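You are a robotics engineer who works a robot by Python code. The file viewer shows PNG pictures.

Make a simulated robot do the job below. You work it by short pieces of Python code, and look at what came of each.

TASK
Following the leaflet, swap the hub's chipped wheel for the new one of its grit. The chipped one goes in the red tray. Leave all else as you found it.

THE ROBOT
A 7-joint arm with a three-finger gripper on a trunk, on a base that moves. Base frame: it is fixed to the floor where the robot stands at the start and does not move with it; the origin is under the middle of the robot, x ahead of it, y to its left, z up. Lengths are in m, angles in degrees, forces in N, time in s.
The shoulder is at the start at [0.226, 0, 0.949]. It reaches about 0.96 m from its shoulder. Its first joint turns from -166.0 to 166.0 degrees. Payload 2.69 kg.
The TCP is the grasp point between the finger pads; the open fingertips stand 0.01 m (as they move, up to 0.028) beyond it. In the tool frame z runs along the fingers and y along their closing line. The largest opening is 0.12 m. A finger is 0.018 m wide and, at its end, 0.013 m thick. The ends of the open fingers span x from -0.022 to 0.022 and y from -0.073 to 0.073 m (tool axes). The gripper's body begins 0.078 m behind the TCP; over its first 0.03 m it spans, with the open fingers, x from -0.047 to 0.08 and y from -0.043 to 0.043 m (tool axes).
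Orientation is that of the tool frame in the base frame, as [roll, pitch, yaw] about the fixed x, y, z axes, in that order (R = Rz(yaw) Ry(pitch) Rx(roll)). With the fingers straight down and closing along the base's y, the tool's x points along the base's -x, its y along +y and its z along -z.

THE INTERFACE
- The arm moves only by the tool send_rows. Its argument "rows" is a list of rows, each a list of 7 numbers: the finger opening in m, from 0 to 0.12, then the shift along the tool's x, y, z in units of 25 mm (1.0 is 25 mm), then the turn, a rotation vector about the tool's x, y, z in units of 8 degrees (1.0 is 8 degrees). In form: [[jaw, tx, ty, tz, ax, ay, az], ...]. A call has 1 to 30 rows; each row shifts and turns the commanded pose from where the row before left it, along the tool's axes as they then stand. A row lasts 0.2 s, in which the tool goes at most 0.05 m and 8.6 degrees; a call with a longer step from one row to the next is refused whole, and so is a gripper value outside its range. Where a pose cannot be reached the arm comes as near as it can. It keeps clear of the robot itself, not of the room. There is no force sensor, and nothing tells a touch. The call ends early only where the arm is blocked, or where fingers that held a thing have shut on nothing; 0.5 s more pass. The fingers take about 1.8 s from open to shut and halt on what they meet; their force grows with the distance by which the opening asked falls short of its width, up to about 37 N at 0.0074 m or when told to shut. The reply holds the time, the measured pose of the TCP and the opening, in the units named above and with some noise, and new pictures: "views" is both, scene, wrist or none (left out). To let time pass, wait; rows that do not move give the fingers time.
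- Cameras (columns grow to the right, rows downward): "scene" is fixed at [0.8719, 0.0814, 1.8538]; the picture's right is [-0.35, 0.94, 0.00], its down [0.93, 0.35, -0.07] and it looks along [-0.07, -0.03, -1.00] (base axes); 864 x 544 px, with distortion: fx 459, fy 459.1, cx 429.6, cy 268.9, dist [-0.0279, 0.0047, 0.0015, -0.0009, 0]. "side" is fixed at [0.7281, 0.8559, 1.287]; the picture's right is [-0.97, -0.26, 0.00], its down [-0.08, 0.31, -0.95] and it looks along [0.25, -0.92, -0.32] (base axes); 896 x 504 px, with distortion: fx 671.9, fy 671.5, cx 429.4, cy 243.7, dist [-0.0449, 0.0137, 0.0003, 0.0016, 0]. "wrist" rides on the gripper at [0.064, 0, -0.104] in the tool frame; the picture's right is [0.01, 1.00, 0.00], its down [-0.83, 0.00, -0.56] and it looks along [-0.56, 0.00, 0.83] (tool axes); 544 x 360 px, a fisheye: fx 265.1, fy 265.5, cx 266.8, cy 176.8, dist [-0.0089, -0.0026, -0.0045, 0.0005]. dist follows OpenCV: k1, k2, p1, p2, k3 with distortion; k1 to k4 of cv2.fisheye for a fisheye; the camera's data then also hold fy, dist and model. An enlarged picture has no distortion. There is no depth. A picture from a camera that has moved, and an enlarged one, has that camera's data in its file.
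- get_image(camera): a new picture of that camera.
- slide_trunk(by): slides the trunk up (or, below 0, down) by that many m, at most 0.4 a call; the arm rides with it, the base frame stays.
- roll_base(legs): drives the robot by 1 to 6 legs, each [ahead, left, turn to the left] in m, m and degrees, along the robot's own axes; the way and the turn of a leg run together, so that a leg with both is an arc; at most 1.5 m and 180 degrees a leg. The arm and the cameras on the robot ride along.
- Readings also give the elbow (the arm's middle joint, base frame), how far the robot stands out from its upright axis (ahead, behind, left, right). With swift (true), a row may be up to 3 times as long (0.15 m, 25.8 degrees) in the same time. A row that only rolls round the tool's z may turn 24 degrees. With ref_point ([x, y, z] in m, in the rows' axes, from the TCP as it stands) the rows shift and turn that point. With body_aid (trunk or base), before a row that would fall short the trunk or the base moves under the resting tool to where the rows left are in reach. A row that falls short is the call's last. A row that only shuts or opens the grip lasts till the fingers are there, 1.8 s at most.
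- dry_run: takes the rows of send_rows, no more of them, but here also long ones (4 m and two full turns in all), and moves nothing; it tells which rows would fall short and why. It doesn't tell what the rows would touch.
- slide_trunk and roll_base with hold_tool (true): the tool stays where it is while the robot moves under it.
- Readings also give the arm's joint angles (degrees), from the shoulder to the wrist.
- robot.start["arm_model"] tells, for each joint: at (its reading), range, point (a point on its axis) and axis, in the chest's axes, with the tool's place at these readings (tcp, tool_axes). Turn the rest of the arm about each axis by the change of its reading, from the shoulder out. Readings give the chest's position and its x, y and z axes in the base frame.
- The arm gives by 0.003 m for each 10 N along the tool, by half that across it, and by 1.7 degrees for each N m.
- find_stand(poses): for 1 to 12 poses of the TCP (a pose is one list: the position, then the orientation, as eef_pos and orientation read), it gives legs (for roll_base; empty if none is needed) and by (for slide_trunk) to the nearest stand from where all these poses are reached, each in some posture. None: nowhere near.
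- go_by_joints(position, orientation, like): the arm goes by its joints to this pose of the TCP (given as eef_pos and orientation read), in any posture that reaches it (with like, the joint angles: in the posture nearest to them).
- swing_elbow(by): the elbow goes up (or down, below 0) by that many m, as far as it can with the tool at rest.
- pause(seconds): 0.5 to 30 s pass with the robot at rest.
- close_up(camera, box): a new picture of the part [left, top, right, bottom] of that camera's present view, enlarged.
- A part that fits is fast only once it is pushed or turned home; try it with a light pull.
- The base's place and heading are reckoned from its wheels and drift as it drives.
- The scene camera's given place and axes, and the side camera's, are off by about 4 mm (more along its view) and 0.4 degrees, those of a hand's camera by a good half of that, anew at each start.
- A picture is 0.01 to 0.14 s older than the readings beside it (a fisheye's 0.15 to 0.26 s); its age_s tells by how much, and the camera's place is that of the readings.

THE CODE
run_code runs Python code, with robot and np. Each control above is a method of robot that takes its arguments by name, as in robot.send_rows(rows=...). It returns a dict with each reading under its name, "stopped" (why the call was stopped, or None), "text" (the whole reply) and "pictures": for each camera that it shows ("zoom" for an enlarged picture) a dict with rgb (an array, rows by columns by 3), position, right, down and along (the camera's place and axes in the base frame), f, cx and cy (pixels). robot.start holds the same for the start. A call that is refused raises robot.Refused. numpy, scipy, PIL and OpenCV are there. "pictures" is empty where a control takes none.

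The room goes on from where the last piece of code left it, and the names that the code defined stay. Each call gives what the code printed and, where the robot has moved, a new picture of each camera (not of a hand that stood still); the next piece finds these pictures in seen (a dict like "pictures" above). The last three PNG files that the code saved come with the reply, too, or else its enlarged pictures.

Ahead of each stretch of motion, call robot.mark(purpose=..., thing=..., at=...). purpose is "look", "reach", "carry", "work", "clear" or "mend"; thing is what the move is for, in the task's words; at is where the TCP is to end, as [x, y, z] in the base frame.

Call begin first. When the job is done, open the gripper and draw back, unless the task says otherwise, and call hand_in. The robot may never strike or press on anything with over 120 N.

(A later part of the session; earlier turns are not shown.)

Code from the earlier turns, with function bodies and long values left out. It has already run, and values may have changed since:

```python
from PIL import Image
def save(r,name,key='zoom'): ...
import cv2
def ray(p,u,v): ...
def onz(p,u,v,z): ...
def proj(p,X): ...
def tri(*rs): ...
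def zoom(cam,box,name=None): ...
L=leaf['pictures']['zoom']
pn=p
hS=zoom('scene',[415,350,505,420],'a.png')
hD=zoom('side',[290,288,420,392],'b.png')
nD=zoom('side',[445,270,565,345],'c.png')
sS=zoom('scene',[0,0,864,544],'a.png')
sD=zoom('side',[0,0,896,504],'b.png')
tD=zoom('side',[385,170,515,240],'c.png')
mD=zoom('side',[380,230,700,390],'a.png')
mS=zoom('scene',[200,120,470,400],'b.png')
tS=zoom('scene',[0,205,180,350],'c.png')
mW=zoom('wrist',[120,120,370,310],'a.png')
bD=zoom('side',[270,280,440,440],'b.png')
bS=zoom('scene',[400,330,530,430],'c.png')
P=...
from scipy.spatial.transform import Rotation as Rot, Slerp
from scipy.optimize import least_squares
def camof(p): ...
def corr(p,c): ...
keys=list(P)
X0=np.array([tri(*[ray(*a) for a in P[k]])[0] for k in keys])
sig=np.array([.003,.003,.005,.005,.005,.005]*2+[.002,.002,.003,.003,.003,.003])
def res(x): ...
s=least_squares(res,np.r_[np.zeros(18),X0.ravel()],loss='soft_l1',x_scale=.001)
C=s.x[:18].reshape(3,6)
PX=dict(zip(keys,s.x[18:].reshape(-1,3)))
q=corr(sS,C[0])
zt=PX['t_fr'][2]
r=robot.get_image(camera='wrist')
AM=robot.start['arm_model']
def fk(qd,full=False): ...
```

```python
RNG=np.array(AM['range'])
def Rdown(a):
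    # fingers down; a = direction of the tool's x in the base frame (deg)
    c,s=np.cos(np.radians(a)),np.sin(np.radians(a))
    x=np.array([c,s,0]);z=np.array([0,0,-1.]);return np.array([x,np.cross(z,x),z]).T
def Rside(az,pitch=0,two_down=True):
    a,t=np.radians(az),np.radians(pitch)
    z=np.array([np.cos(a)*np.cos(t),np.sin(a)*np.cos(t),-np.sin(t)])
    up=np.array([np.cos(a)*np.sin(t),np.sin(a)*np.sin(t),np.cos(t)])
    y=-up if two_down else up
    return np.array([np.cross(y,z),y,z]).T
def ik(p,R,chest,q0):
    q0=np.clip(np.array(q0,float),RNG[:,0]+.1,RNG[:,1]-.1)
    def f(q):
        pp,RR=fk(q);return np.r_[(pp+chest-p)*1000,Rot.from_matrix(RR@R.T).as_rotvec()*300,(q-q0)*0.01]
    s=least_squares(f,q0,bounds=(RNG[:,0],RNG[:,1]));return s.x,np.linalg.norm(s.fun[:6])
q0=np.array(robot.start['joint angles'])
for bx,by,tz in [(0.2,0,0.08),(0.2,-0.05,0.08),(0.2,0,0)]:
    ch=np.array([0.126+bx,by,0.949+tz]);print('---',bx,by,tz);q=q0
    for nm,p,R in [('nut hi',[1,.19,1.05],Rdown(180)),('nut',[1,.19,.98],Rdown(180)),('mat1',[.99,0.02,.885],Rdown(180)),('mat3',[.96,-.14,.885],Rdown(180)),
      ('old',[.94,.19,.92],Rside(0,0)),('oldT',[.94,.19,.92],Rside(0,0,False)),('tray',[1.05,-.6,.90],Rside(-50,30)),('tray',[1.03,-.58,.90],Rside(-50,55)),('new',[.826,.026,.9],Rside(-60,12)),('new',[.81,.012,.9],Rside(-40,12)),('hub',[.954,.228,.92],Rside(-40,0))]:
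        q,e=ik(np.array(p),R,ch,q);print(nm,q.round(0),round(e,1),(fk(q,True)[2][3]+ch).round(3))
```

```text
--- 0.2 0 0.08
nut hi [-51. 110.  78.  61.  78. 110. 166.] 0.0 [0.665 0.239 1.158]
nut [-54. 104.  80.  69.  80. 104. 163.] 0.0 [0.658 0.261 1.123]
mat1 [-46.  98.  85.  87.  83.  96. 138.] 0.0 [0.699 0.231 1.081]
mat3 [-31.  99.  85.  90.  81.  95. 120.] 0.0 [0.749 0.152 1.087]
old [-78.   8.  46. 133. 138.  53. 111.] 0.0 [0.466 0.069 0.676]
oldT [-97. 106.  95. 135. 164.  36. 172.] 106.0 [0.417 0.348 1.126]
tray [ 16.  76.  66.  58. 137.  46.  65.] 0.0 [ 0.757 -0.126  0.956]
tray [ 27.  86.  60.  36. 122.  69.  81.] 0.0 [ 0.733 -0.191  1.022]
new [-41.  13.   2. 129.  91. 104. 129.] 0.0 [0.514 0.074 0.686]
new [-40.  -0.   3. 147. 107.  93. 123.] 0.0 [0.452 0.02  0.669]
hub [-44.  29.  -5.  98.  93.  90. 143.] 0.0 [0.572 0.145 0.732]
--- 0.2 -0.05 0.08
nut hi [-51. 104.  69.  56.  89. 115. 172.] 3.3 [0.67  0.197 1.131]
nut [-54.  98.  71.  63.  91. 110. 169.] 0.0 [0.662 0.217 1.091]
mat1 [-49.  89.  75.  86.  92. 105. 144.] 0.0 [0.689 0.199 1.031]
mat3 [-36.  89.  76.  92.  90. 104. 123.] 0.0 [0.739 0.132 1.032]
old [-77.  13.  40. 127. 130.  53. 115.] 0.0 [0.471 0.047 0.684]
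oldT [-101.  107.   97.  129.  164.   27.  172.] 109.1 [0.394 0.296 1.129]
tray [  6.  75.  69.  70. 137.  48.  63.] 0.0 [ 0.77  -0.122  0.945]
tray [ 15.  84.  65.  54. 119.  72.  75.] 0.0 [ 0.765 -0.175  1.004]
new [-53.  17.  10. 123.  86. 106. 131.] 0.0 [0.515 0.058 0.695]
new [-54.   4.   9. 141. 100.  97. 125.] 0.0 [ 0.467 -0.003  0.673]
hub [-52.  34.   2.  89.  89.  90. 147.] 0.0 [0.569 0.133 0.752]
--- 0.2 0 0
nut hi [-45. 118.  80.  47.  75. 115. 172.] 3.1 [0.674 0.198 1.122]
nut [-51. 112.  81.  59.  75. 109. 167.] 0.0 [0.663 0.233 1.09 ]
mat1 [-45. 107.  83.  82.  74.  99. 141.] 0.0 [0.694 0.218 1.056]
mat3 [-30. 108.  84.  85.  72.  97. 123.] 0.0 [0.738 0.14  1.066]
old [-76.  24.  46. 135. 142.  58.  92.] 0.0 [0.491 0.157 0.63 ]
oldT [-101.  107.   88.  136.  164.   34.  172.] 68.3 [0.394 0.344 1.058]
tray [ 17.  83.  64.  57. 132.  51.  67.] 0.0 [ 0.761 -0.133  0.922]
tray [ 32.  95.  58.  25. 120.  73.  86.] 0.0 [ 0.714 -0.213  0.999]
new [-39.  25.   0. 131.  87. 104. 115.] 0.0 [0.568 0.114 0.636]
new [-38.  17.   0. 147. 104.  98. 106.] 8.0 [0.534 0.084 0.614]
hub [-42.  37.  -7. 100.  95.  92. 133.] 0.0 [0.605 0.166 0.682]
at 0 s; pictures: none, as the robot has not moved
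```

```python
def ik2(p,R,chest,q0,ez):
    q0=np.clip(np.array(q0,float),RNG[:,0]+.1,RNG[:,1]-.1)
    def f(q):
        pp,RR,pts=fk(q,True);return np.r_[(pp+chest-p)*1000,Rot.from_matrix(RR@R.T).as_rotvec()*300,(pts[3][2]+chest[2]-ez)*30]
    s=least_squares(f,q0,bounds=(RNG[:,0],RNG[:,1]),max_nfev=40);return s.x,np.linalg.norm(s.fun[:6])
def postures(p,R,ch,ez=1.13):
    out=[]
    for sd in ([-60,105,80,100],[60,105,-80,100]):
        for w in ([90,60,90],[90,60,-90],[-90,-60,90],[-90,-60,-90],[90,-60,0],[-90,60,0]):
            q,e=ik2(np.array(p),R,ch,sd+w,ez)
            if e<1 and not any(np.abs(q-o).max()<8 for o in out): out.append(q)
    for q in out: print('    ',q.round(0),(fk(q,True)[2][3]+ch).round(3))
ch=np.array([0.326,0,1.029])
for nm,p,R in [('old0',[.94,.19,.92],Rside(0,0)),('old-30',[.948,.22,.92],Rside(-30,0)),('new-50',[.818,.02,.9],Rside(-50,12)),('tray30',[1.05,-.6,.90],Rside(-50,30)),('tray50',[1.03,-.58,.90],Rside(-50,50))]:
    print(nm);postures(p,R,ch)
r=robot.dry_run(rows=[[0.07,-10,8,0,0,0,0]]);print(r)
```

```text
old0
     [-108.   50.   94.  133.  164.   30.   53.] [0.375 0.272 0.796]
     [-90. 109. 121. 133.  41. -50. 132.] [0.455 0.346 1.13 ]
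     [-105.   72.  102.  133.   14.  -29. -172.] [0.374 0.337 0.909]
     [ -90.  109.  121.  133. -139.   50.  -48.] [0.455 0.346 1.13 ]
     [  37.   67. -100.  133.  156.   96.  172.] [ 0.711 -0.17   0.885]
     [  74.  -66.  -80.  133.    7.  -28. -160.] [0.371 0.324 0.877]
     [  22.  109. -121.  133.    4. -104.   36.] [ 0.759 -0.099  1.13 ]
old-30
     [-103.   71.   93.  109.   26.   25.  172.] [0.383 0.339 0.911]
     [-91. 109. 123. 109. 113. -42.  64.] [0.45  0.347 1.13 ]
     [-103.   75.   95.  109. -164.  -23.    0.] [0.383 0.345 0.931]
     [  7.  48. -75. 109. 130. 115. 154.] [0.702 0.001 0.795]
     [  77.  -66.  -91.  109. -141.  -27.  -18.] [0.384 0.328 0.883]
     [   7.   48.  -75.  109.  -50. -115.  -26.] [0.702 0.001 0.795]
     [ -10.  118. -134.  109.   50. -115.   54.] [0.748 0.08  1.174]
new-50
     [-108.   89.  105.  138.   23.   18.  172.] [0.35  0.353 1.013]
     [-100.  109.  114.  138.  136.  -23.   54.] [0.395 0.346 1.13 ]
     [-107.   91.  106.  138. -164.  -17.   -1.] [0.354 0.354 1.025]
     [ 27.  18. -71. 138. 105. 115. 129.] [ 0.549 -0.025  0.69 ]
     [  68.  -66.  -83.  138. -114.  -35.  -45.] [0.336 0.317 0.879]
     [  27.   18.  -71.  138.  -75. -115.  -51.] [ 0.549 -0.025  0.69 ]
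tray30
     [ 22. 110. 134.  58.  99.  14.  32.] [ 0.739 -0.151  1.13 ]
     [  22.  110.  134.   58.  -81.  -14. -148.] [ 0.739 -0.151  1.13 ]
     [  62.  110. -134.   58.   67.  -27.  -10.] [ 0.609 -0.295  1.13 ]
     [ 71.  84. -82.  58.  38. -49. -38.] [ 0.577 -0.327  0.999]
tray50
     [ 25. 110. 129.  47.  58.  39.  75.] [ 0.729 -0.169  1.13 ]
     [  25.  110.  130.   47. -122.  -39. -105.] [ 0.729 -0.169  1.13 ]
     [ 19.  93.  86.  47. 103.  57.  71.] [ 0.754 -0.151  1.05 ]
     [  60.  110. -130.   47.  109.  -43.  -54.] [ 0.621 -0.287  1.13 ]
     [ 66.  91. -81.  47.  63. -63. -55.] [ 0.606 -0.313  1.04 ]
     [  66.   98.  -97.   47. -103.   57.  127.] [ 0.605 -0.311  1.073]
{'stopped': None, 'text': 'would fall short: row 1 (row 1: joint 2, 6 at its end (1 is at the shoulder); short by 0.171 m and 0.0 degrees; the last pose is in reach with the trunk moved by 0.05 m; with body_aid the robot looks for a place from which the rows are in reach)', 'would fall short': 'row 1 (row 1: joint 2, 6 at its end (1 is at the shoulder); short by 0.171 m and 0.0 degrees; the last pose is in reach with the trunk moved by 0.05 m; with body_aid the robot looks for a place from which the rows are in reach)', 'pictures': {}}
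at 0 s; pictures: scene, wrist, side
```

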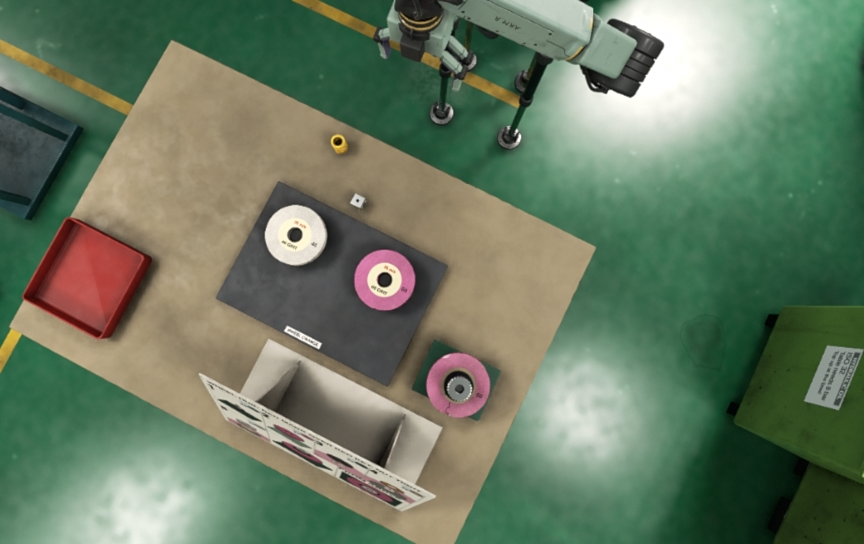

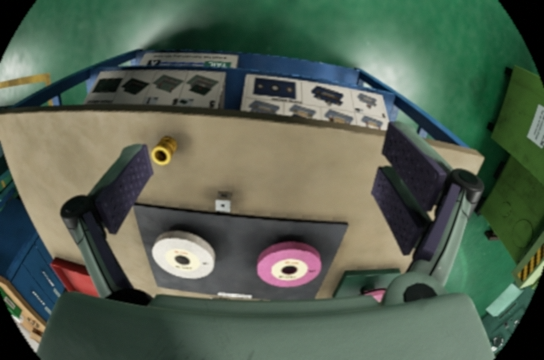

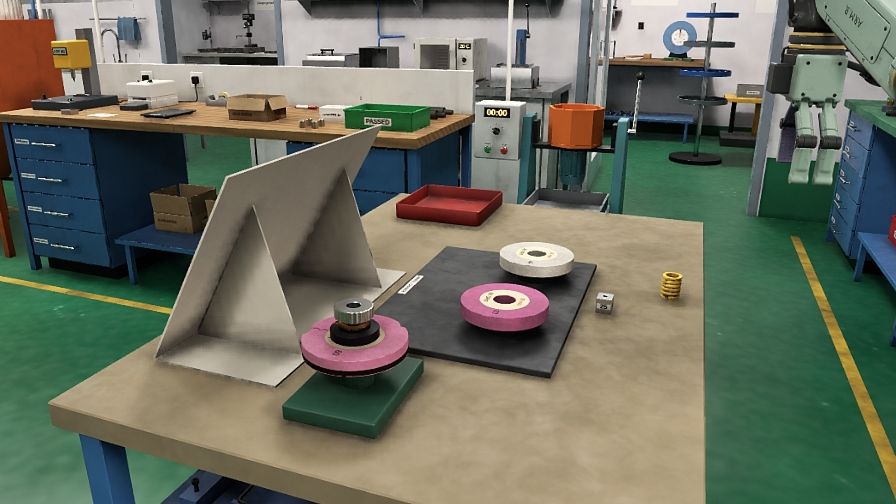

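```python
def pose(r): return np.array(r['eef_pos'],float),Rot.from_euler('xyz',r['orientation'],degrees=True).as_matrix()
robot.mark(purpose='reach',thing="the hub's nut",at=[0.692,-0.074,1.189])
r=robot.slide_trunk(by=0.08);print(r['text'])
r=robot.roll_base(legs=[[0.2,0,0]]);print(r['text'])
last=r
w1=zoom('wrist',[100,40,440,300],'a.png');print({k:v for k,v in w1.items() if k!='rgb'})
```

```text
time_s: 1.6
eef_pos: [0.4921, -0.0727, 1.1886]
orientation: [179.9, 0.0, -179.9]
opening: 0.1199
joint angles: [-57.0, 122.8, 42.6, 107.7, 38.9, 115.1, 102.4]
elbow: [0.4037, 0.2318, 1.2444]
trunk travel left (down, up): [-0.606, 0.007]
robot x, y, heading: [0.0008, -0.0021, -0.4]
stands out: [0.54, 0.306, 0.306, 0.306]
chest position: [0.1264, -0.0006, 1.0292]
chest axes: [[1.0, 0.0, -0.0002], [0.0, 1.0, 0.0], [0.0002, 0.0, 1.0]]
time_s: 3.5
eef_pos: [0.6928, -0.0702, 1.189]
orientation: [-180.0, 0.0, -179.7]
opening: 0.1199
joint angles: [-57.0, 122.8, 42.6, 107.6, 38.9, 115.2, 102.4]
elbow: [0.6002, 0.2299, 1.2455]
trunk travel left (down, up): [-0.606, 0.007]
robot x, y, heading: [0.1995, 0.0014, 0.4]
stands out: [0.54, 0.306, 0.306, 0.306]
chest position: [0.3268, 0.0011, 1.0303]
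chest axes: [[1.0, 0.0036, -0.0003], [-0.0036, 1.0, 0.0], [0.0003, 0.0, 1.0]]
{'position': array([ 0.6303, -0.0712,  1.292 ]), 'right': array([-0.0069,  1.    ,  0.0002]), 'down': array([0.8313, 0.0057, 0.5558]), 'along': array([ 0.5558,  0.0041, -0.8313]), 'f': 319.0, 'cx': 264.6, 'cy': 285.4, 'age_s': 0.205}
at 3 s; pictures: scene, wrist, side, a.png
```

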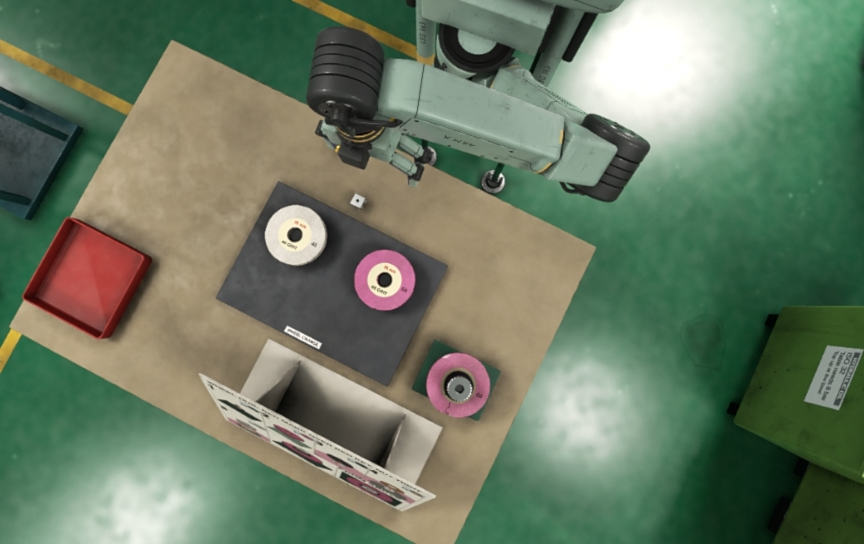

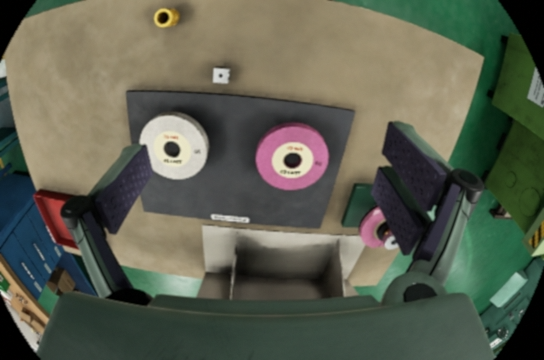

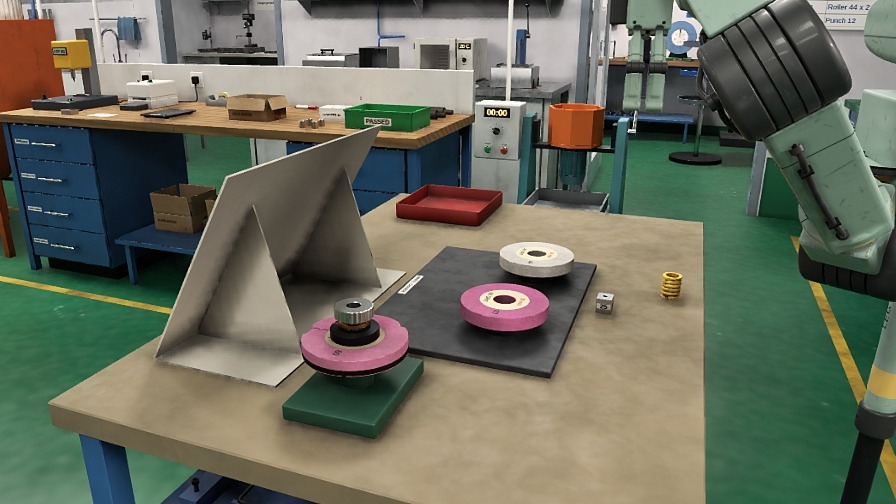

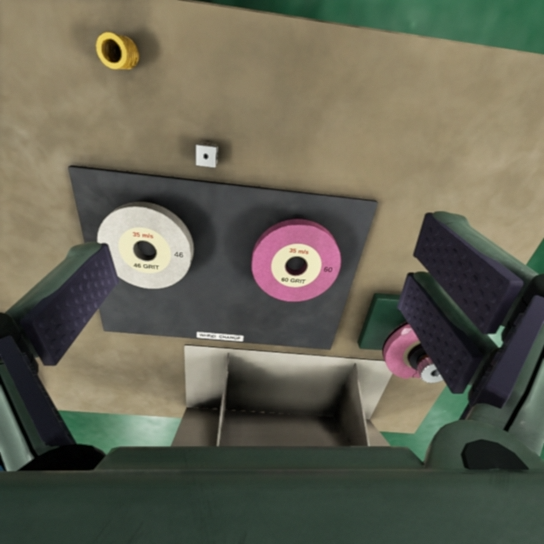

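```python
w1=zoom('wrist',[120,50,360,240],'a.png'); T1=pose(last)
g1D=zoom('side',[600,0,700,120],'b.png')
g1S=zoom('scene',[300,100,440,195],'c.png')
for i in range(3):
    p=robot.get_image(camera='wrist')['pictures']['wrist'];print({k:v for k,v in p.items() if k!='rgb'})
for k in ['mat_nr','mat_nl','mat_fr','cube','white','pink','leaf_nr']: print(k,proj(corr(w1,C[2]),PX[k]))
for pt in [[.022,.073,.01],[-.022,.073,.01],[0,.073,.01],[0,-.06,.01]]:
    X=T1[0]+T1[1]@pt;print(pt,proj(corr(g1D,C[1]),X),proj(corr(g1S,C[0]),X))
```

```text
{'position': array([ 0.6303, -0.0712,  1.292 ]), 'right': array([-0.0069,  1.    ,  0.0002]), 'down': array([0.8313, 0.0057, 0.5558]), 'along': array([ 0.5558,  0.0041, -0.8313]), 'f': 265.1, 'cx': 266.8, 'cy': 176.8, 'fy': 265.5, 'dist': array([-0.0089, -0.0026, -0.0045,  0.0005]), 'model': 'fisheye', 'age_s': 0.205}
{'position': array([ 0.6303, -0.0712,  1.292 ]), 'right': array([-0.0069,  1.    ,  0.0002]), 'down': array([0.8313, 0.0057, 0.5558]), 'along': array([ 0.5558,  0.0041, -0.8313]), 'f': 265.1, 'cx': 266.8, 'cy': 176.8, 'fy': 265.5, 'dist': array([-0.0089, -0.0026, -0.0045,  0.0005]), 'model': 'fisheye', 'age_s': 0.205}
{'position': array([ 0.6303, -0.0712,  1.292 ]), 'right': array([-0.0069,  1.    ,  0.0002]), 'down': array([0.8313, 0.0057, 0.5558]), 'along': array([ 0.5558,  0.0041, -0.8313]), 'f': 265.1, 'cx': 266.8, 'cy': 176.8, 'fy': 265.5, 'dist': array([-0.0089, -0.0026, -0.0045,  0.0005]), 'model': 'fisheye', 'age_s': 0.205}
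mat_nr [ 30.5154 162.8674]
mat_nl [518.3121 217.8467]
mat_fr [ 87.5231 422.4317]
cube [246.84   146.1909]
white [150.636  296.2465]
pink [389.5777 319.3528]
leaf_nr [214.935  445.2916]
[0.022, 0.073, 0.01] [497.1485 464.9875] [766.4478 351.1364]
[-0.022, 0.073, 0.01] [339.0451 460.3388] [708.4662 504.1231]
[0, 0.073, 0.01] [417.5741 462.6478] [737.5227 427.4562]
[0, -0.06, 0.01] [402.575  411.0756] [269.1441 257.0812]
at 3 s; pictures: a.png, b.png, c.png
```

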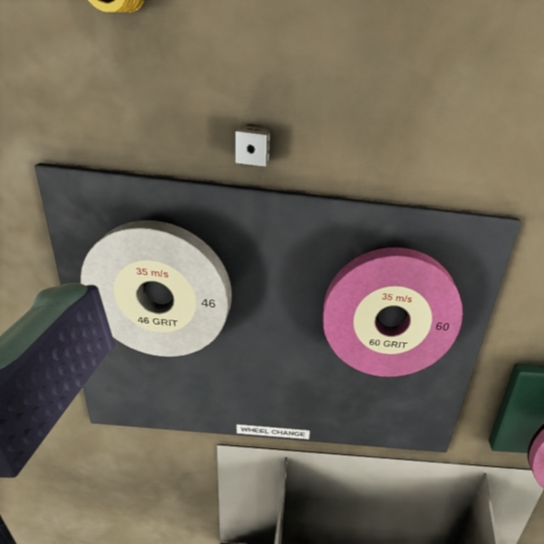

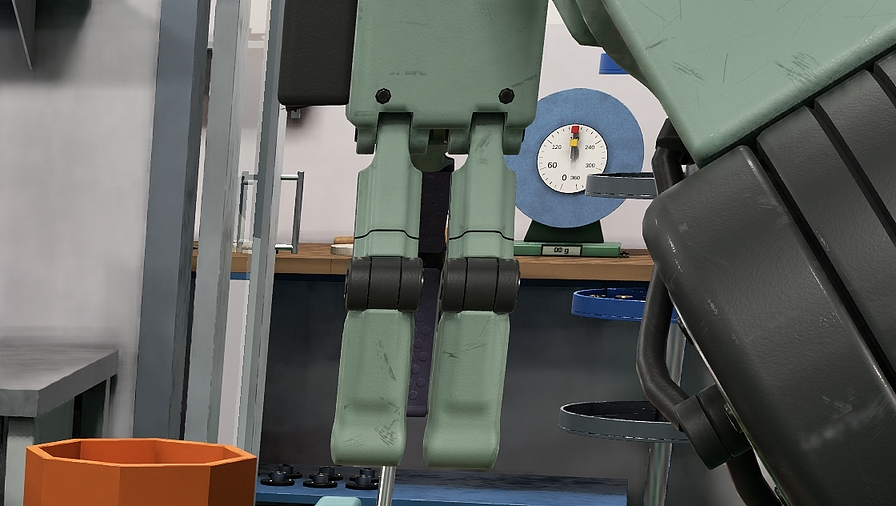

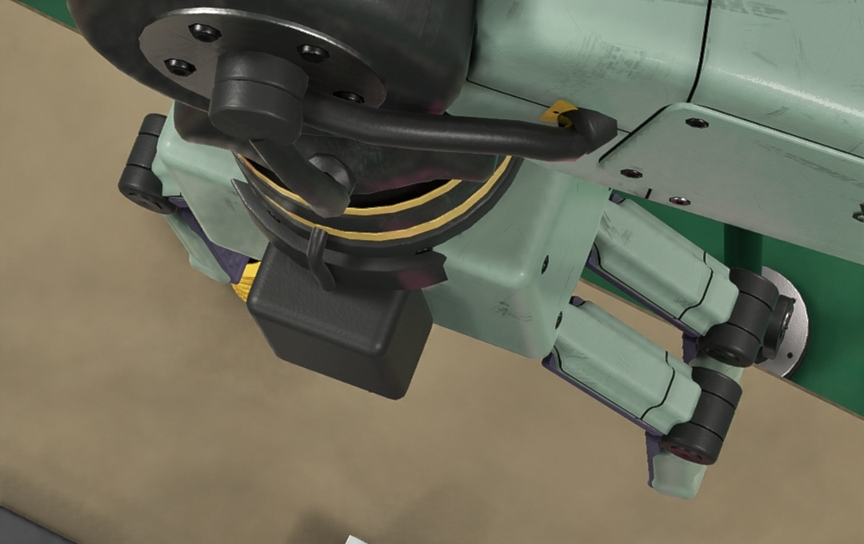

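```python
class S: pass
S.p,S.R=pose(last);S.jaw=0.12;S.last=last;S.log=[]
def mkrows(traj,p=None,R=None):
    p=S.p if p is None else p;R=S.R if R is None else R
    rows=[]
    for p2,R2,j in traj:
        t=R.T@(np.array(p2)-p)/0.025;a=np.degrees(Rot.from_matrix(R.T@R2).as_rotvec())/8
        t[np.abs(t)<1e-9]=0;a[np.abs(a)<1e-9]=0
        rows.append([float(j),*map(float,t),*map(float,a)]);p,R=np.array(p2),R2
    return rows
def slerp(R0,R1,s): return R0@Rot.from_rotvec(Rot.from_matrix(R0.T@R1).as_rotvec()*s).as_matrix()
def path(wps,v=0.04,w=8.0,rnd=0.03,start=None,v0=0.012,v1=0.008):
    # wps: (p,R,jaw); corners rounded; eased ends
    p,R,j=start if start is not None else (S.p,S.R,S.jaw)
    W=[(np.array(p,float),R,j)]
    for a in wps:
        W.append((np.array(a[0],float),W[-1][1] if len(a)<2 or a[1] is None else a[1],W[-1][2] if len(a)<3 or a[2] is None else a[2]))
    mix=lambda A,B,s:(A[0]+(B[0]-A[0])*s,slerp(A[1],B[1],s),A[2]+(B[2]-A[2])*s)
    D=[W[0]];cur=W[0]
    rn=list(rnd) if hasattr(rnd,'__len__') else [rnd]*len(W)
    for i in range(1,len(W)):
        if i<len(W)-1:
            l0=max(np.linalg.norm(W[i][0]-W[i-1][0]),1e-6);l1=max(np.linalg.norm(W[i+1][0]-W[i][0]),1e-6)
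            A=mix(W[i],W[i-1],min(.5,rn[i-1]/l0));B=mix(W[i],W[i+1],min(.5,rn[i-1]/l1))
            D+=[mix(cur,A,s) for s in np.linspace(0,1,41)[1:]]
            D+=[mix(mix(A,W[i],s),mix(W[i],B,s),s) for s in np.linspace(0,1,21)[1:]];cur=B
        else: D+=[mix(cur,W[i],s) for s in np.linspace(0,1,41)[1:]]
    dl=np.array([np.linalg.norm(b[0]-a[0]) for a,b in zip(D,D[1:])]);da=np.array([np.degrees(Rot.from_matrix(a[1].T@b[1]).magnitude()) for a,b in zip(D,D[1:])]);dj=np.array([abs(b[2]-a[2]) for a,b in zip(D,D[1:])])
    sl=np.cumsum(dl)-dl/2;tot=dl.sum()
    vv=np.minimum(v,np.minimum(v0+0.4*sl,v1+0.4*(tot-sl)))
    dt=np.maximum(np.maximum(dl/vv,da/w),dj/0.013)+1e-9;T=np.r_[0,np.cumsum(dt)];n=max(1,int(np.ceil(T[-1]-1e-4)))
    out=[]
    for t in np.linspace(0,T[-1],n+1)[1:]:
        i=min(np.searchsorted(T,t)-1,len(dt)-1);out.append(mix(D[i],D[i+1],min(1,(t-T[i])/dt[i])))
    return out
def dry(traj):
    k=int(np.ceil(len(traj)/30));t=traj[::-1][::k][::-1]
    return robot.dry_run(rows=mkrows(t))['text']
def run(traj,quiet=False):
    n=int(np.ceil(len(traj)/30));m=int(np.ceil(len(traj)/n))
    for i in range(0,len(traj),m):
        t=traj[i:i+m];r=robot.send_rows(rows=mkrows(t));S.last=r
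        S.p,S.R,S.jaw=np.array(t[-1][0]),t[-1][1],t[-1][2]
        pm,Rm=pose(r);e=pm-S.p;ea=np.degrees(Rot.from_matrix(Rm@S.R.T).as_rotvec())
        S.log.append((S.p.copy(),S.R.copy(),r))
        if not quiet: print('t',r['time_s'],'pos',pm,'err mm',(e*1000).round(1),'deg',ea.round(2),'open',r['opening'],'q',r['joint angles'],'elbow',r['elbow'],'chest z',r['chest position'][2])
        extra=[k for k in r if k not in robot.start]
        if r['stopped'] or extra or np.linalg.norm(e)>0.008:
            print('!!',r['text'])
            if r['stopped'] or np.linalg.norm(e)>0.008: S.p,S.R=pm,Rm;return False
    return True
def grip(j): return run([(S.p,S.R,j)])
HUB=np.array([1.002,0.191])
tgt=[*HUB,1.018]
tr=path([([*HUB,1.075],Rdown(190),0.07),(tgt,None,0.066)],rnd=0.05)
print(len(tr),dry(tr))
```

```text
15 every row is in reach
at 3 s; pictures: scene, wrist, side
```

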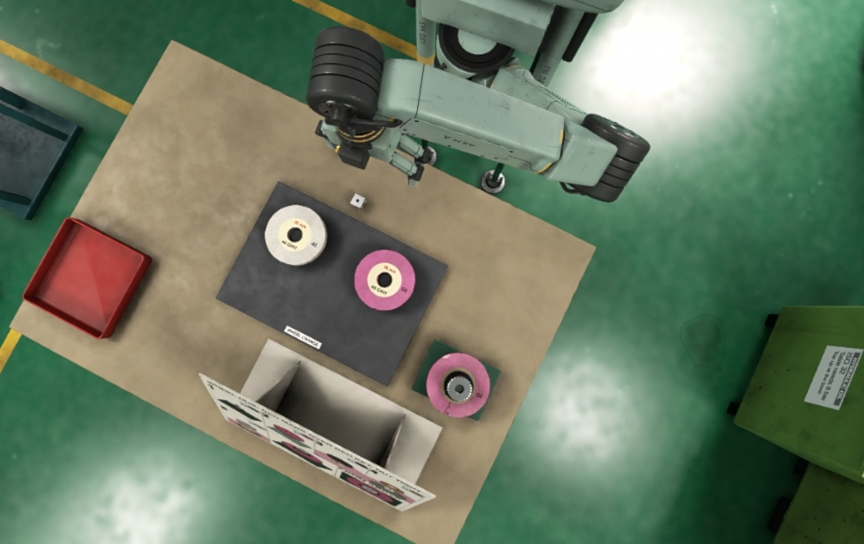

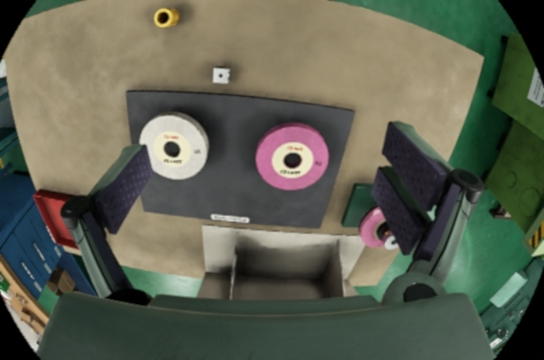

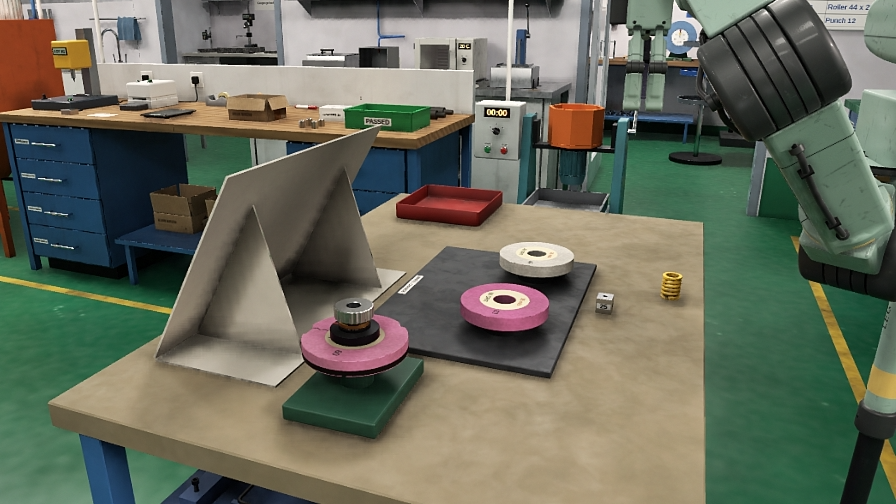

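```python
HB=[285,262,425,362]
ref0=zoom('side',HB)
robot.mark(purpose='reach',thing="the hub's nut",at=[1.002,0.191,0.982])
run(tr)
w2=zoom('wrist',[140,70,400,290],'a.png');T2=pose(S.last)
g2D=zoom('side',[270,215,440,365],'b.png')
print(proj(corr(w2,C[2]),PX['nut']))
for pt in [[.022,.046,.025],[-.022,.046,.025],[0,.046,.025],[0,-.033,.025],[0,.033,.025]]:
    X=T2[0]+T2[1]@pt;print(pt,proj(corr(g2D,C[1]),X),proj(corr(w2,C[2]),X))
```

```text
t 6.9 pos [1.0033 0.19   1.0158] err mm [ 1.3 -1.  -2.2] deg [ 0.26  0.25 -0.3 ] open 0.0671 q [-51.5, 105.4, 76.3, 64.6, 81.5, 108.9, 154.0] elbow [0.6677, 0.2516, 1.1315] chest z 1.03
!! time_s: 6.9
eef_pos: [1.0033, 0.19, 1.0158]
orientation: [179.7, -0.2, -170.3]
opening: 0.0671
joint angles: [-51.5, 105.4, 76.3, 64.6, 81.5, 108.9, 154.0]
elbow: [0.6677, 0.2516, 1.1315]
joints allow a turn about the tool's z of: [10.0, -330.0]
trunk travel left (down, up): [-0.606, 0.007]
robot x, y, heading: [0.2012, -0.0024, 0.2]
stands out: [0.852, 0.306, 0.313, 0.306]
chest position: [0.3271, 0.0011, 1.03]
chest axes: [[1.0, 0.0036, 0.0001], [-0.0036, 1.0, 0.0], [-0.0001, 0.0, 1.0]]
[257.2072 170.5293]
[0.022, 0.046, 0.025] [473.5149 298.5775] [423.6393 136.0032]
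[-0.022, 0.046, 0.025] [339.7285 294.2537] [397.8805 266.3653]
[0, 0.046, 0.025] [406.4386 296.4097] [409.6714 206.6932]
[0, -0.033, 0.025] [454.2999 207.71  ] [151.208  205.3387]
[0, 0.033, 0.025] [414.9763 280.5871] [367.2264 206.4708]
at 7 s; pictures: scene, wrist, side, a.png, b.png
```

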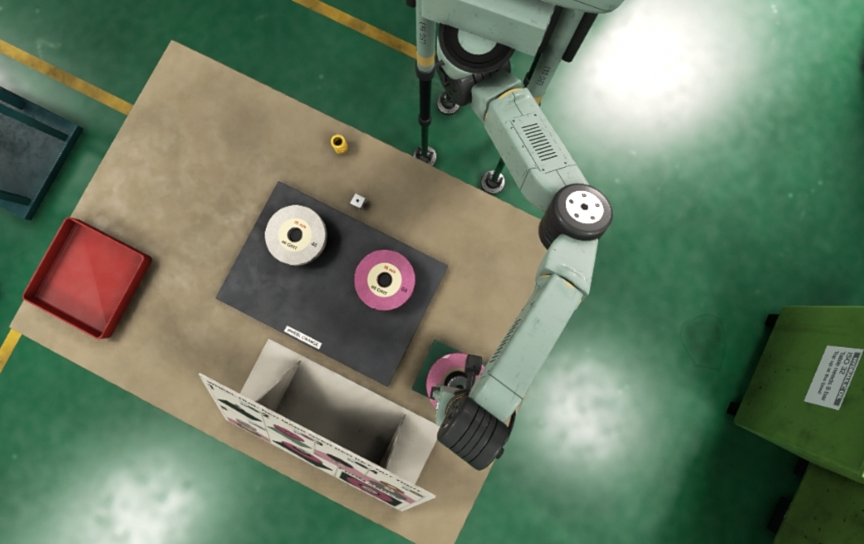

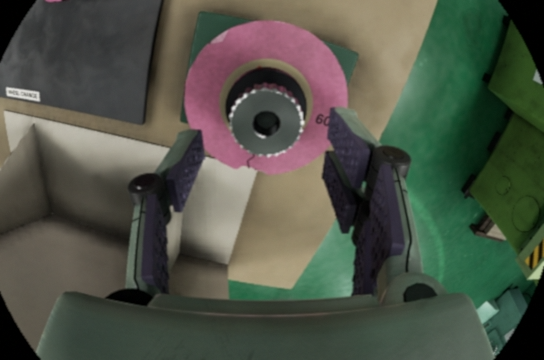

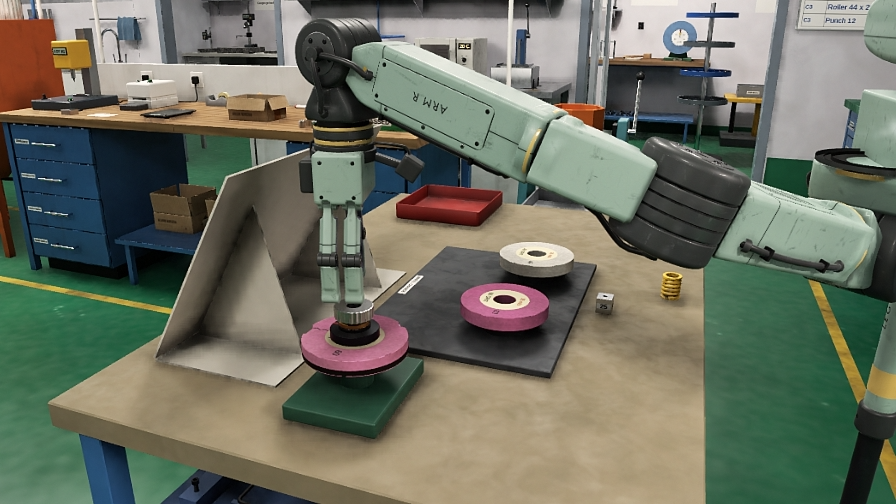

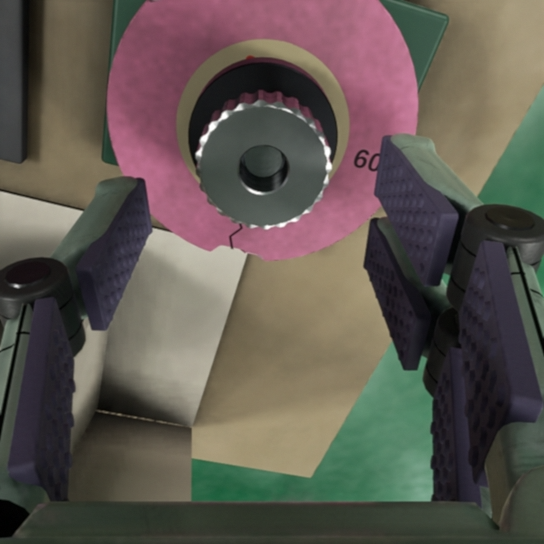

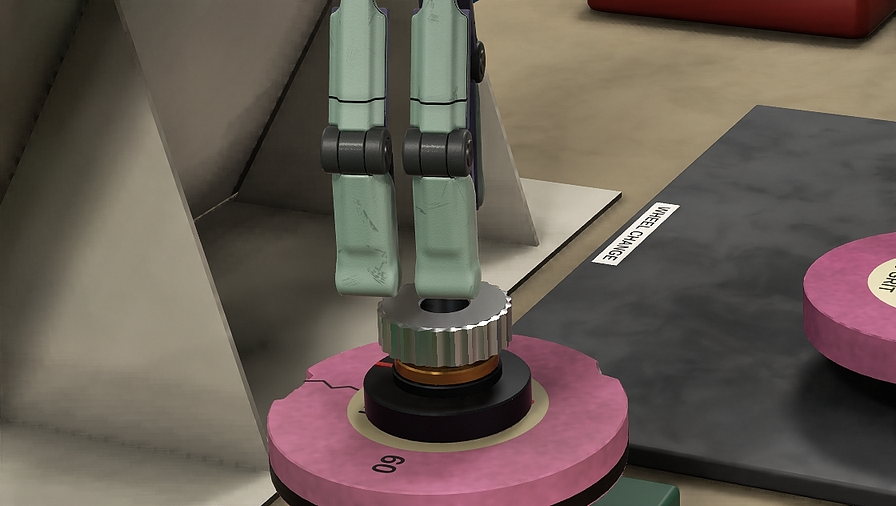

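```python
def camR(p):
    A=np.array([p['right'],p['down'],p['along']]).T;U,_,Vt=np.linalg.svd(A);return U@Vt
for r,p in [(robot.start,mW),(last,w1),(S.last,w2)]:
    pm,Rm=pose(r);Rc=np.array(r['chest axes']).T;pf,Rf=fk(r['joint angles']);pf=Rc@pf+r['chest position'];Rf=Rc@Rf
    print('cam in tool',Rm.T@(p['position']-pm),Rot.from_matrix(Rm.T@camR(p)).as_euler('xyz',degrees=True),'| fk',Rf.T@(p['position']-pf),Rot.from_matrix(Rf.T@camR(p)).as_euler('xyz',degrees=True), r['eef_pos'], r['orientation'])
def show(p,box,name,k=4,pts=(),curves=()):
    l,t,r,b=box;im=cv2.resize(p['rgb'][t:b,l:r],None,fx=k,fy=k,interpolation=cv2.INTER_CUBIC)
    for c in curves:
        for u,v in c: cv2.circle(im,(int(round((u-l+.5)*k-.5)),int(round((v-t+.5)*k-.5))),1,(0,255,255),-1)
    for u,v in pts: cv2.drawMarker(im,(int(round((u-l+.5)*k-.5)),int(round((v-t+.5)*k-.5))),(255,255,0),cv2.MARKER_CROSS,12,1)
    Image.fromarray(im).save(name)
def circ(c,r,n=72,R=np.eye(3)):
    a=np.linspace(0,2*np.pi,n,endpoint=False);return np.array(c)+r*np.stack([np.cos(a),np.sin(a),0*a],1)@R.T
q=corr(hD,C[1]);c=PX['nut'][:2]
lv=[(.9682,.023),(.9542,.023),(.9482,.018),(.9482,.019),(.9442,.019),(.9412,.029),(.9287,.029),(.9287,.0625),(.9087,.0625)]
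show(hD,(170,30,730,450),'a.png',3,curves=[proj(q,circ([*c,z],r)) for z,r in lv])
show(w2,(80,60,440,330),'b.png',4)
show(g2D,(300,200,560,400),'c.png',5)
```

```text
cam in tool [ 0.064  -0.0004 -0.1033] [-33.7657  -0.1546  89.7267] | fk [ 0.0643 -0.0009 -0.1035] [-33.8251  -0.0324  89.7854] [0.4924, -0.0735, 1.1093] [179.9, 0.0, -180.0]
cam in tool [ 0.0625 -0.0007 -0.103 ] [-33.7664   0.0126  89.9013] | fk [ 0.0635 -0.0005 -0.1021] [-33.8424   0.0348  89.8662] [0.6928, -0.0702, 1.189] [-180.0, 0.0, -179.7]
cam in tool [ 0.0653  0.0007 -0.105 ] [-33.7181  -0.0077  89.6926] | fk [ 0.0645 -0.     -0.1022] [-33.67     0.0943  89.854 ] [1.0033, 0.19, 1.0158] [179.7, -0.2, -170.3]
at 7 s; pictures: a.png, b.png, c.png
```

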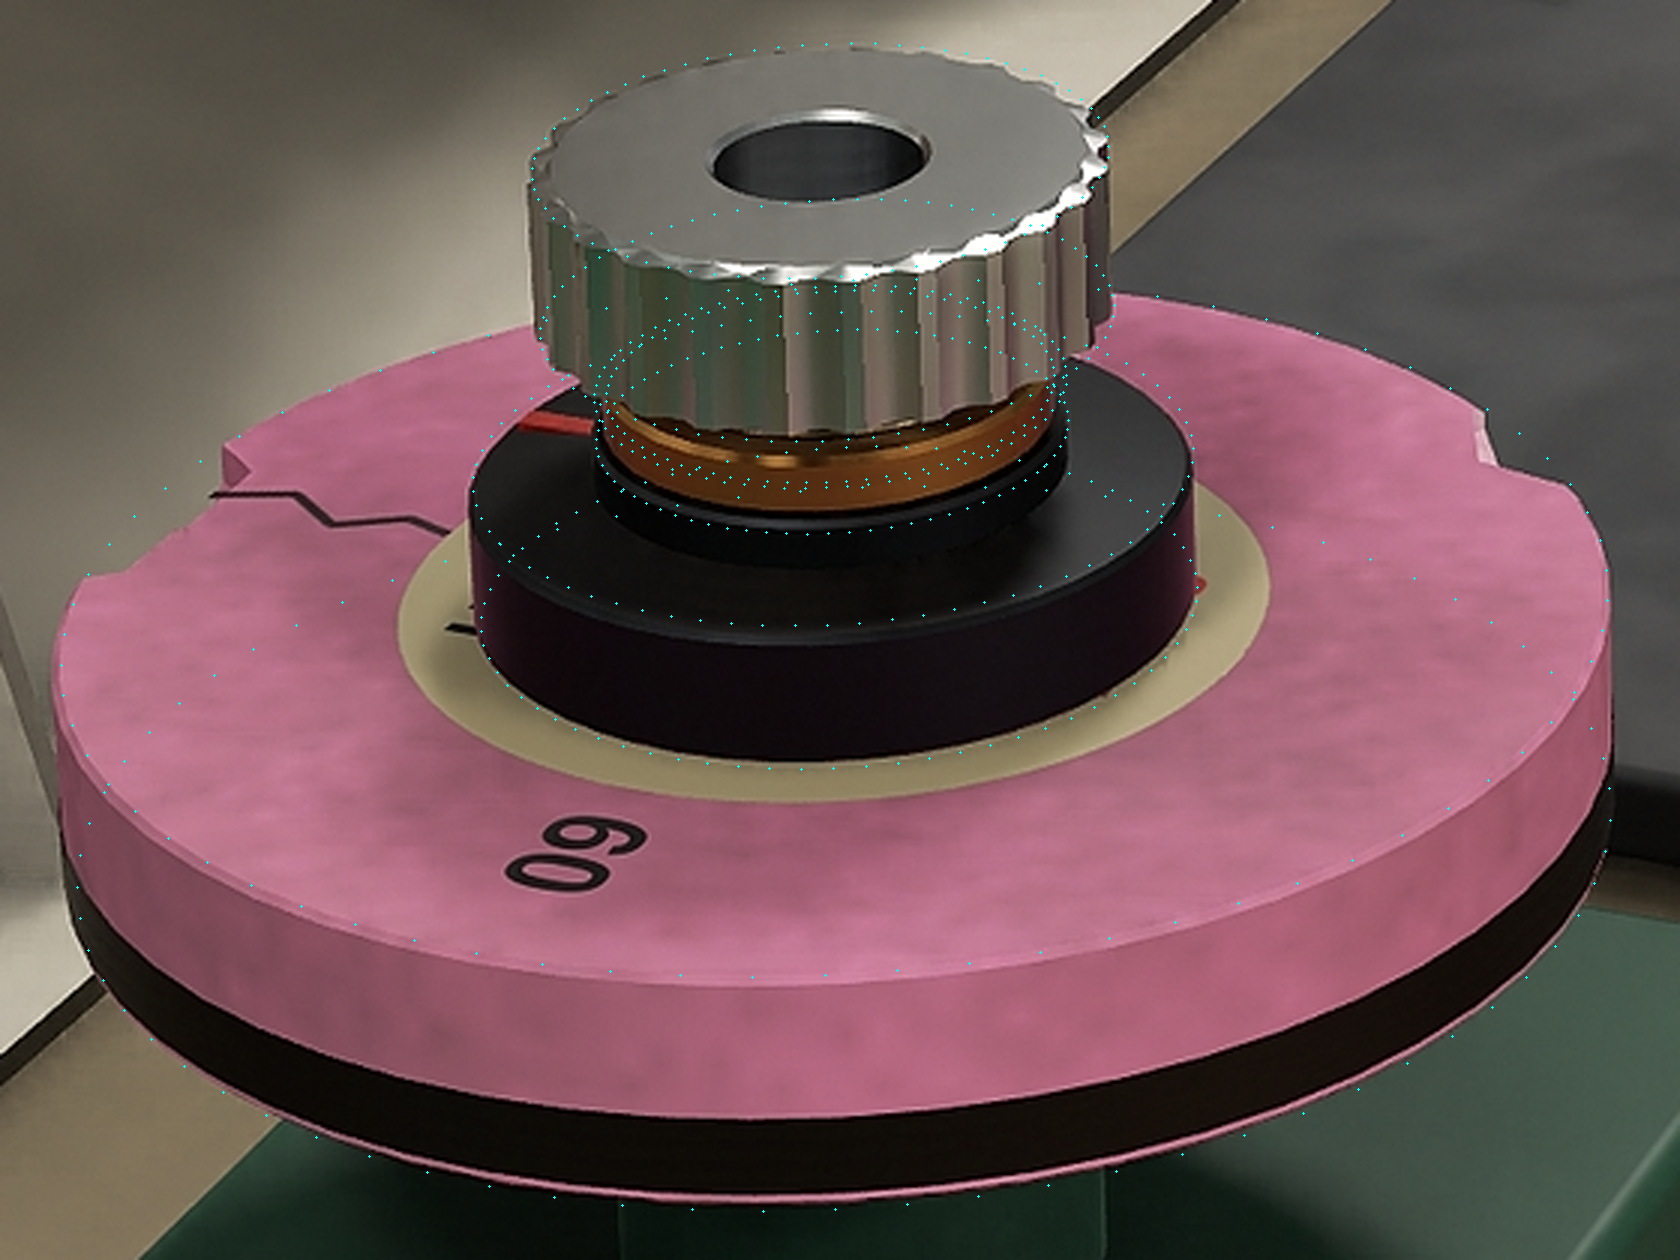

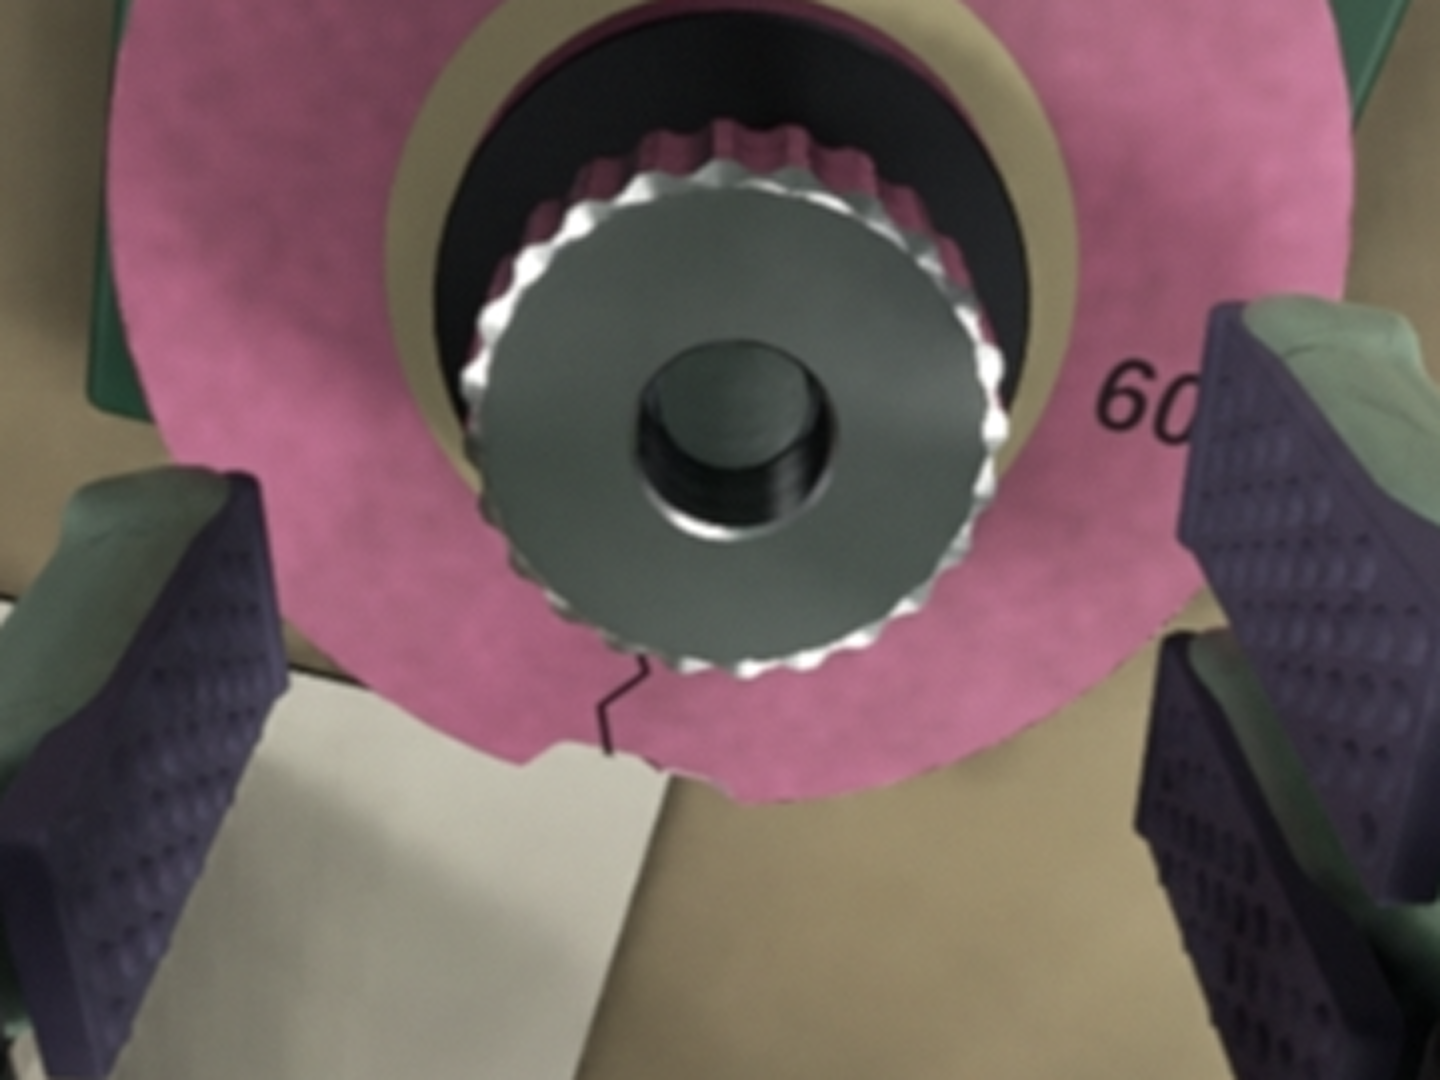

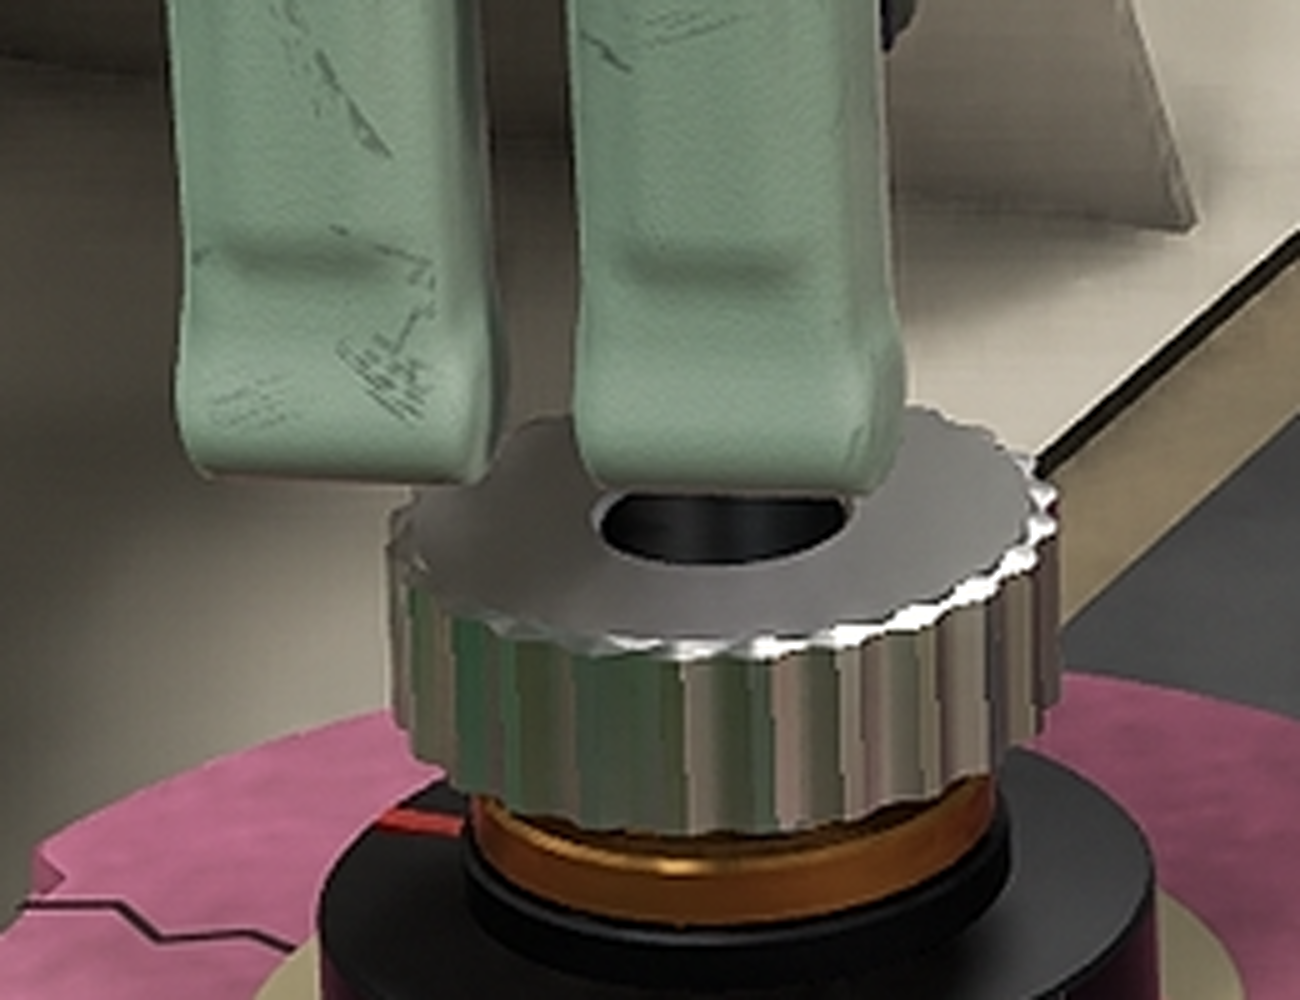

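```python
Rct0=Rot.from_euler('xyz',[-33.77,-0.03,89.8],degrees=True).as_matrix()
def toolcam(p,c=None):
    q=dict(p);q['position']=np.array([.064,0,-.1037]);q['right'],q['down'],q['along']=Rct0.T
    return corr(q,CW if c is None else c)
ob=[(-1,.009,255,478),(-1,-.009,290,685),(1,.022,1213,305),(1,.004,1177,540),(1,-.004,1163,640),(1,-.022,1135,828)]
def f(x):
    q=toolcam(w2,x[:6]);r=[(x[:6]-C[2])/sig[12:],[(x[7]-.025)/.001]]
    for sg,xx,u,v in ob: r.append((proj(q,[xx,sg*x[6],x[7]])-[u/4+80-.4,v/4+60-.4])/1.0)
    return np.concatenate(r)
s=least_squares(f,np.r_[C[2],.0335,.025],x_scale=.001);print(s.x,s.fun.round(1));CW=s.x[:6]
q=toolcam(w2)
for z in (.046,.048,.05):
    print(z,'nut',onz(q,263.4,167.6,z),np.linalg.norm(onz(q,80+462/4,157,z)-onz(q,80+1008/4,166,z)),'wheel',np.linalg.norm(onz(q,80+107/4,105,z+.0395)-onz(q,80+1353/4,105,z+.0395)),(onz(q,80+107/4,105,z+.0395)+onz(q,80+1353/4,105,z+.0395))/2)
# side camera: tool axis against nut axis
qd=corr(g2D,C[1])
print('finger mid',onz(qd,300+(176+885)/2/5,200+470/5,0.993), 'nut',onz(qd,300+722/5,200+520/5,.9682), T2[0]+T2[1]@[0,.044,.023])
```

```text
[ 0.0007 -0.0006 -0.0009  0.0015  0.0017 -0.0005  0.0342  0.025 ] [ 0.3 -0.4 -0.4  0.   0.  -0.1  0.   0.5 -0.7 -0.5  0.9 -0.2  0.2  0.1
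  0.4  0.1 -1.   0.   0.2]
0.046 nut [0.004 0.001 0.046] 0.0457483410017686 wheel 0.12296800071861692 [0.0141 0.0006 0.0855]
0.048 nut [0.0032 0.001  0.048 ] 0.04635785393866267 wheel 0.12426503287108183 [0.0136 0.0006 0.0875]
0.05 nut [0.0024 0.001  0.05  ] 0.04696736687555675 wheel 0.12556206502354672 [0.013  0.0006 0.0895]
finger mid [0.9945 0.2378 0.993 ] nut [1.0008 0.1903 0.9682] [0.9958 0.2335 0.993 ]
at 7 s; pictures: none, as the robot has not moved
```

```python
robot.start["joints allow a turn about the tool's z of"]=None
p=S.p+S.R@[.0027,.001,0]
run(path([(p+[0,0,-.012],),(p+[0,0,-.0345],None,0.06)],v=0.015,rnd=0.01))
w3=zoom('wrist',[140,70,400,290],'a.png')
g3D=zoom('side',HB,'b.png')
q=toolcam(w3)
show(w3,(80,100,440,370),'a.png',3,curves=[proj(q,circ([0,0,.014],.023)),proj(q,circ([0,0,.014],.0088))])
```

```text
t 8.0 pos [0.9998 0.1895 0.9839] err mm [ 0.6 -2.   0.4] deg [-0.21  0.06 -0.2 ] open 0.0601 q [-54.0, 104.0, 79.6, 69.1, 80.0, 104.5, 152.8] elbow [0.6569, 0.263, 1.1211] chest z 1.0305
at 8 s; pictures: scene, wrist, side, b.png, a.png
```

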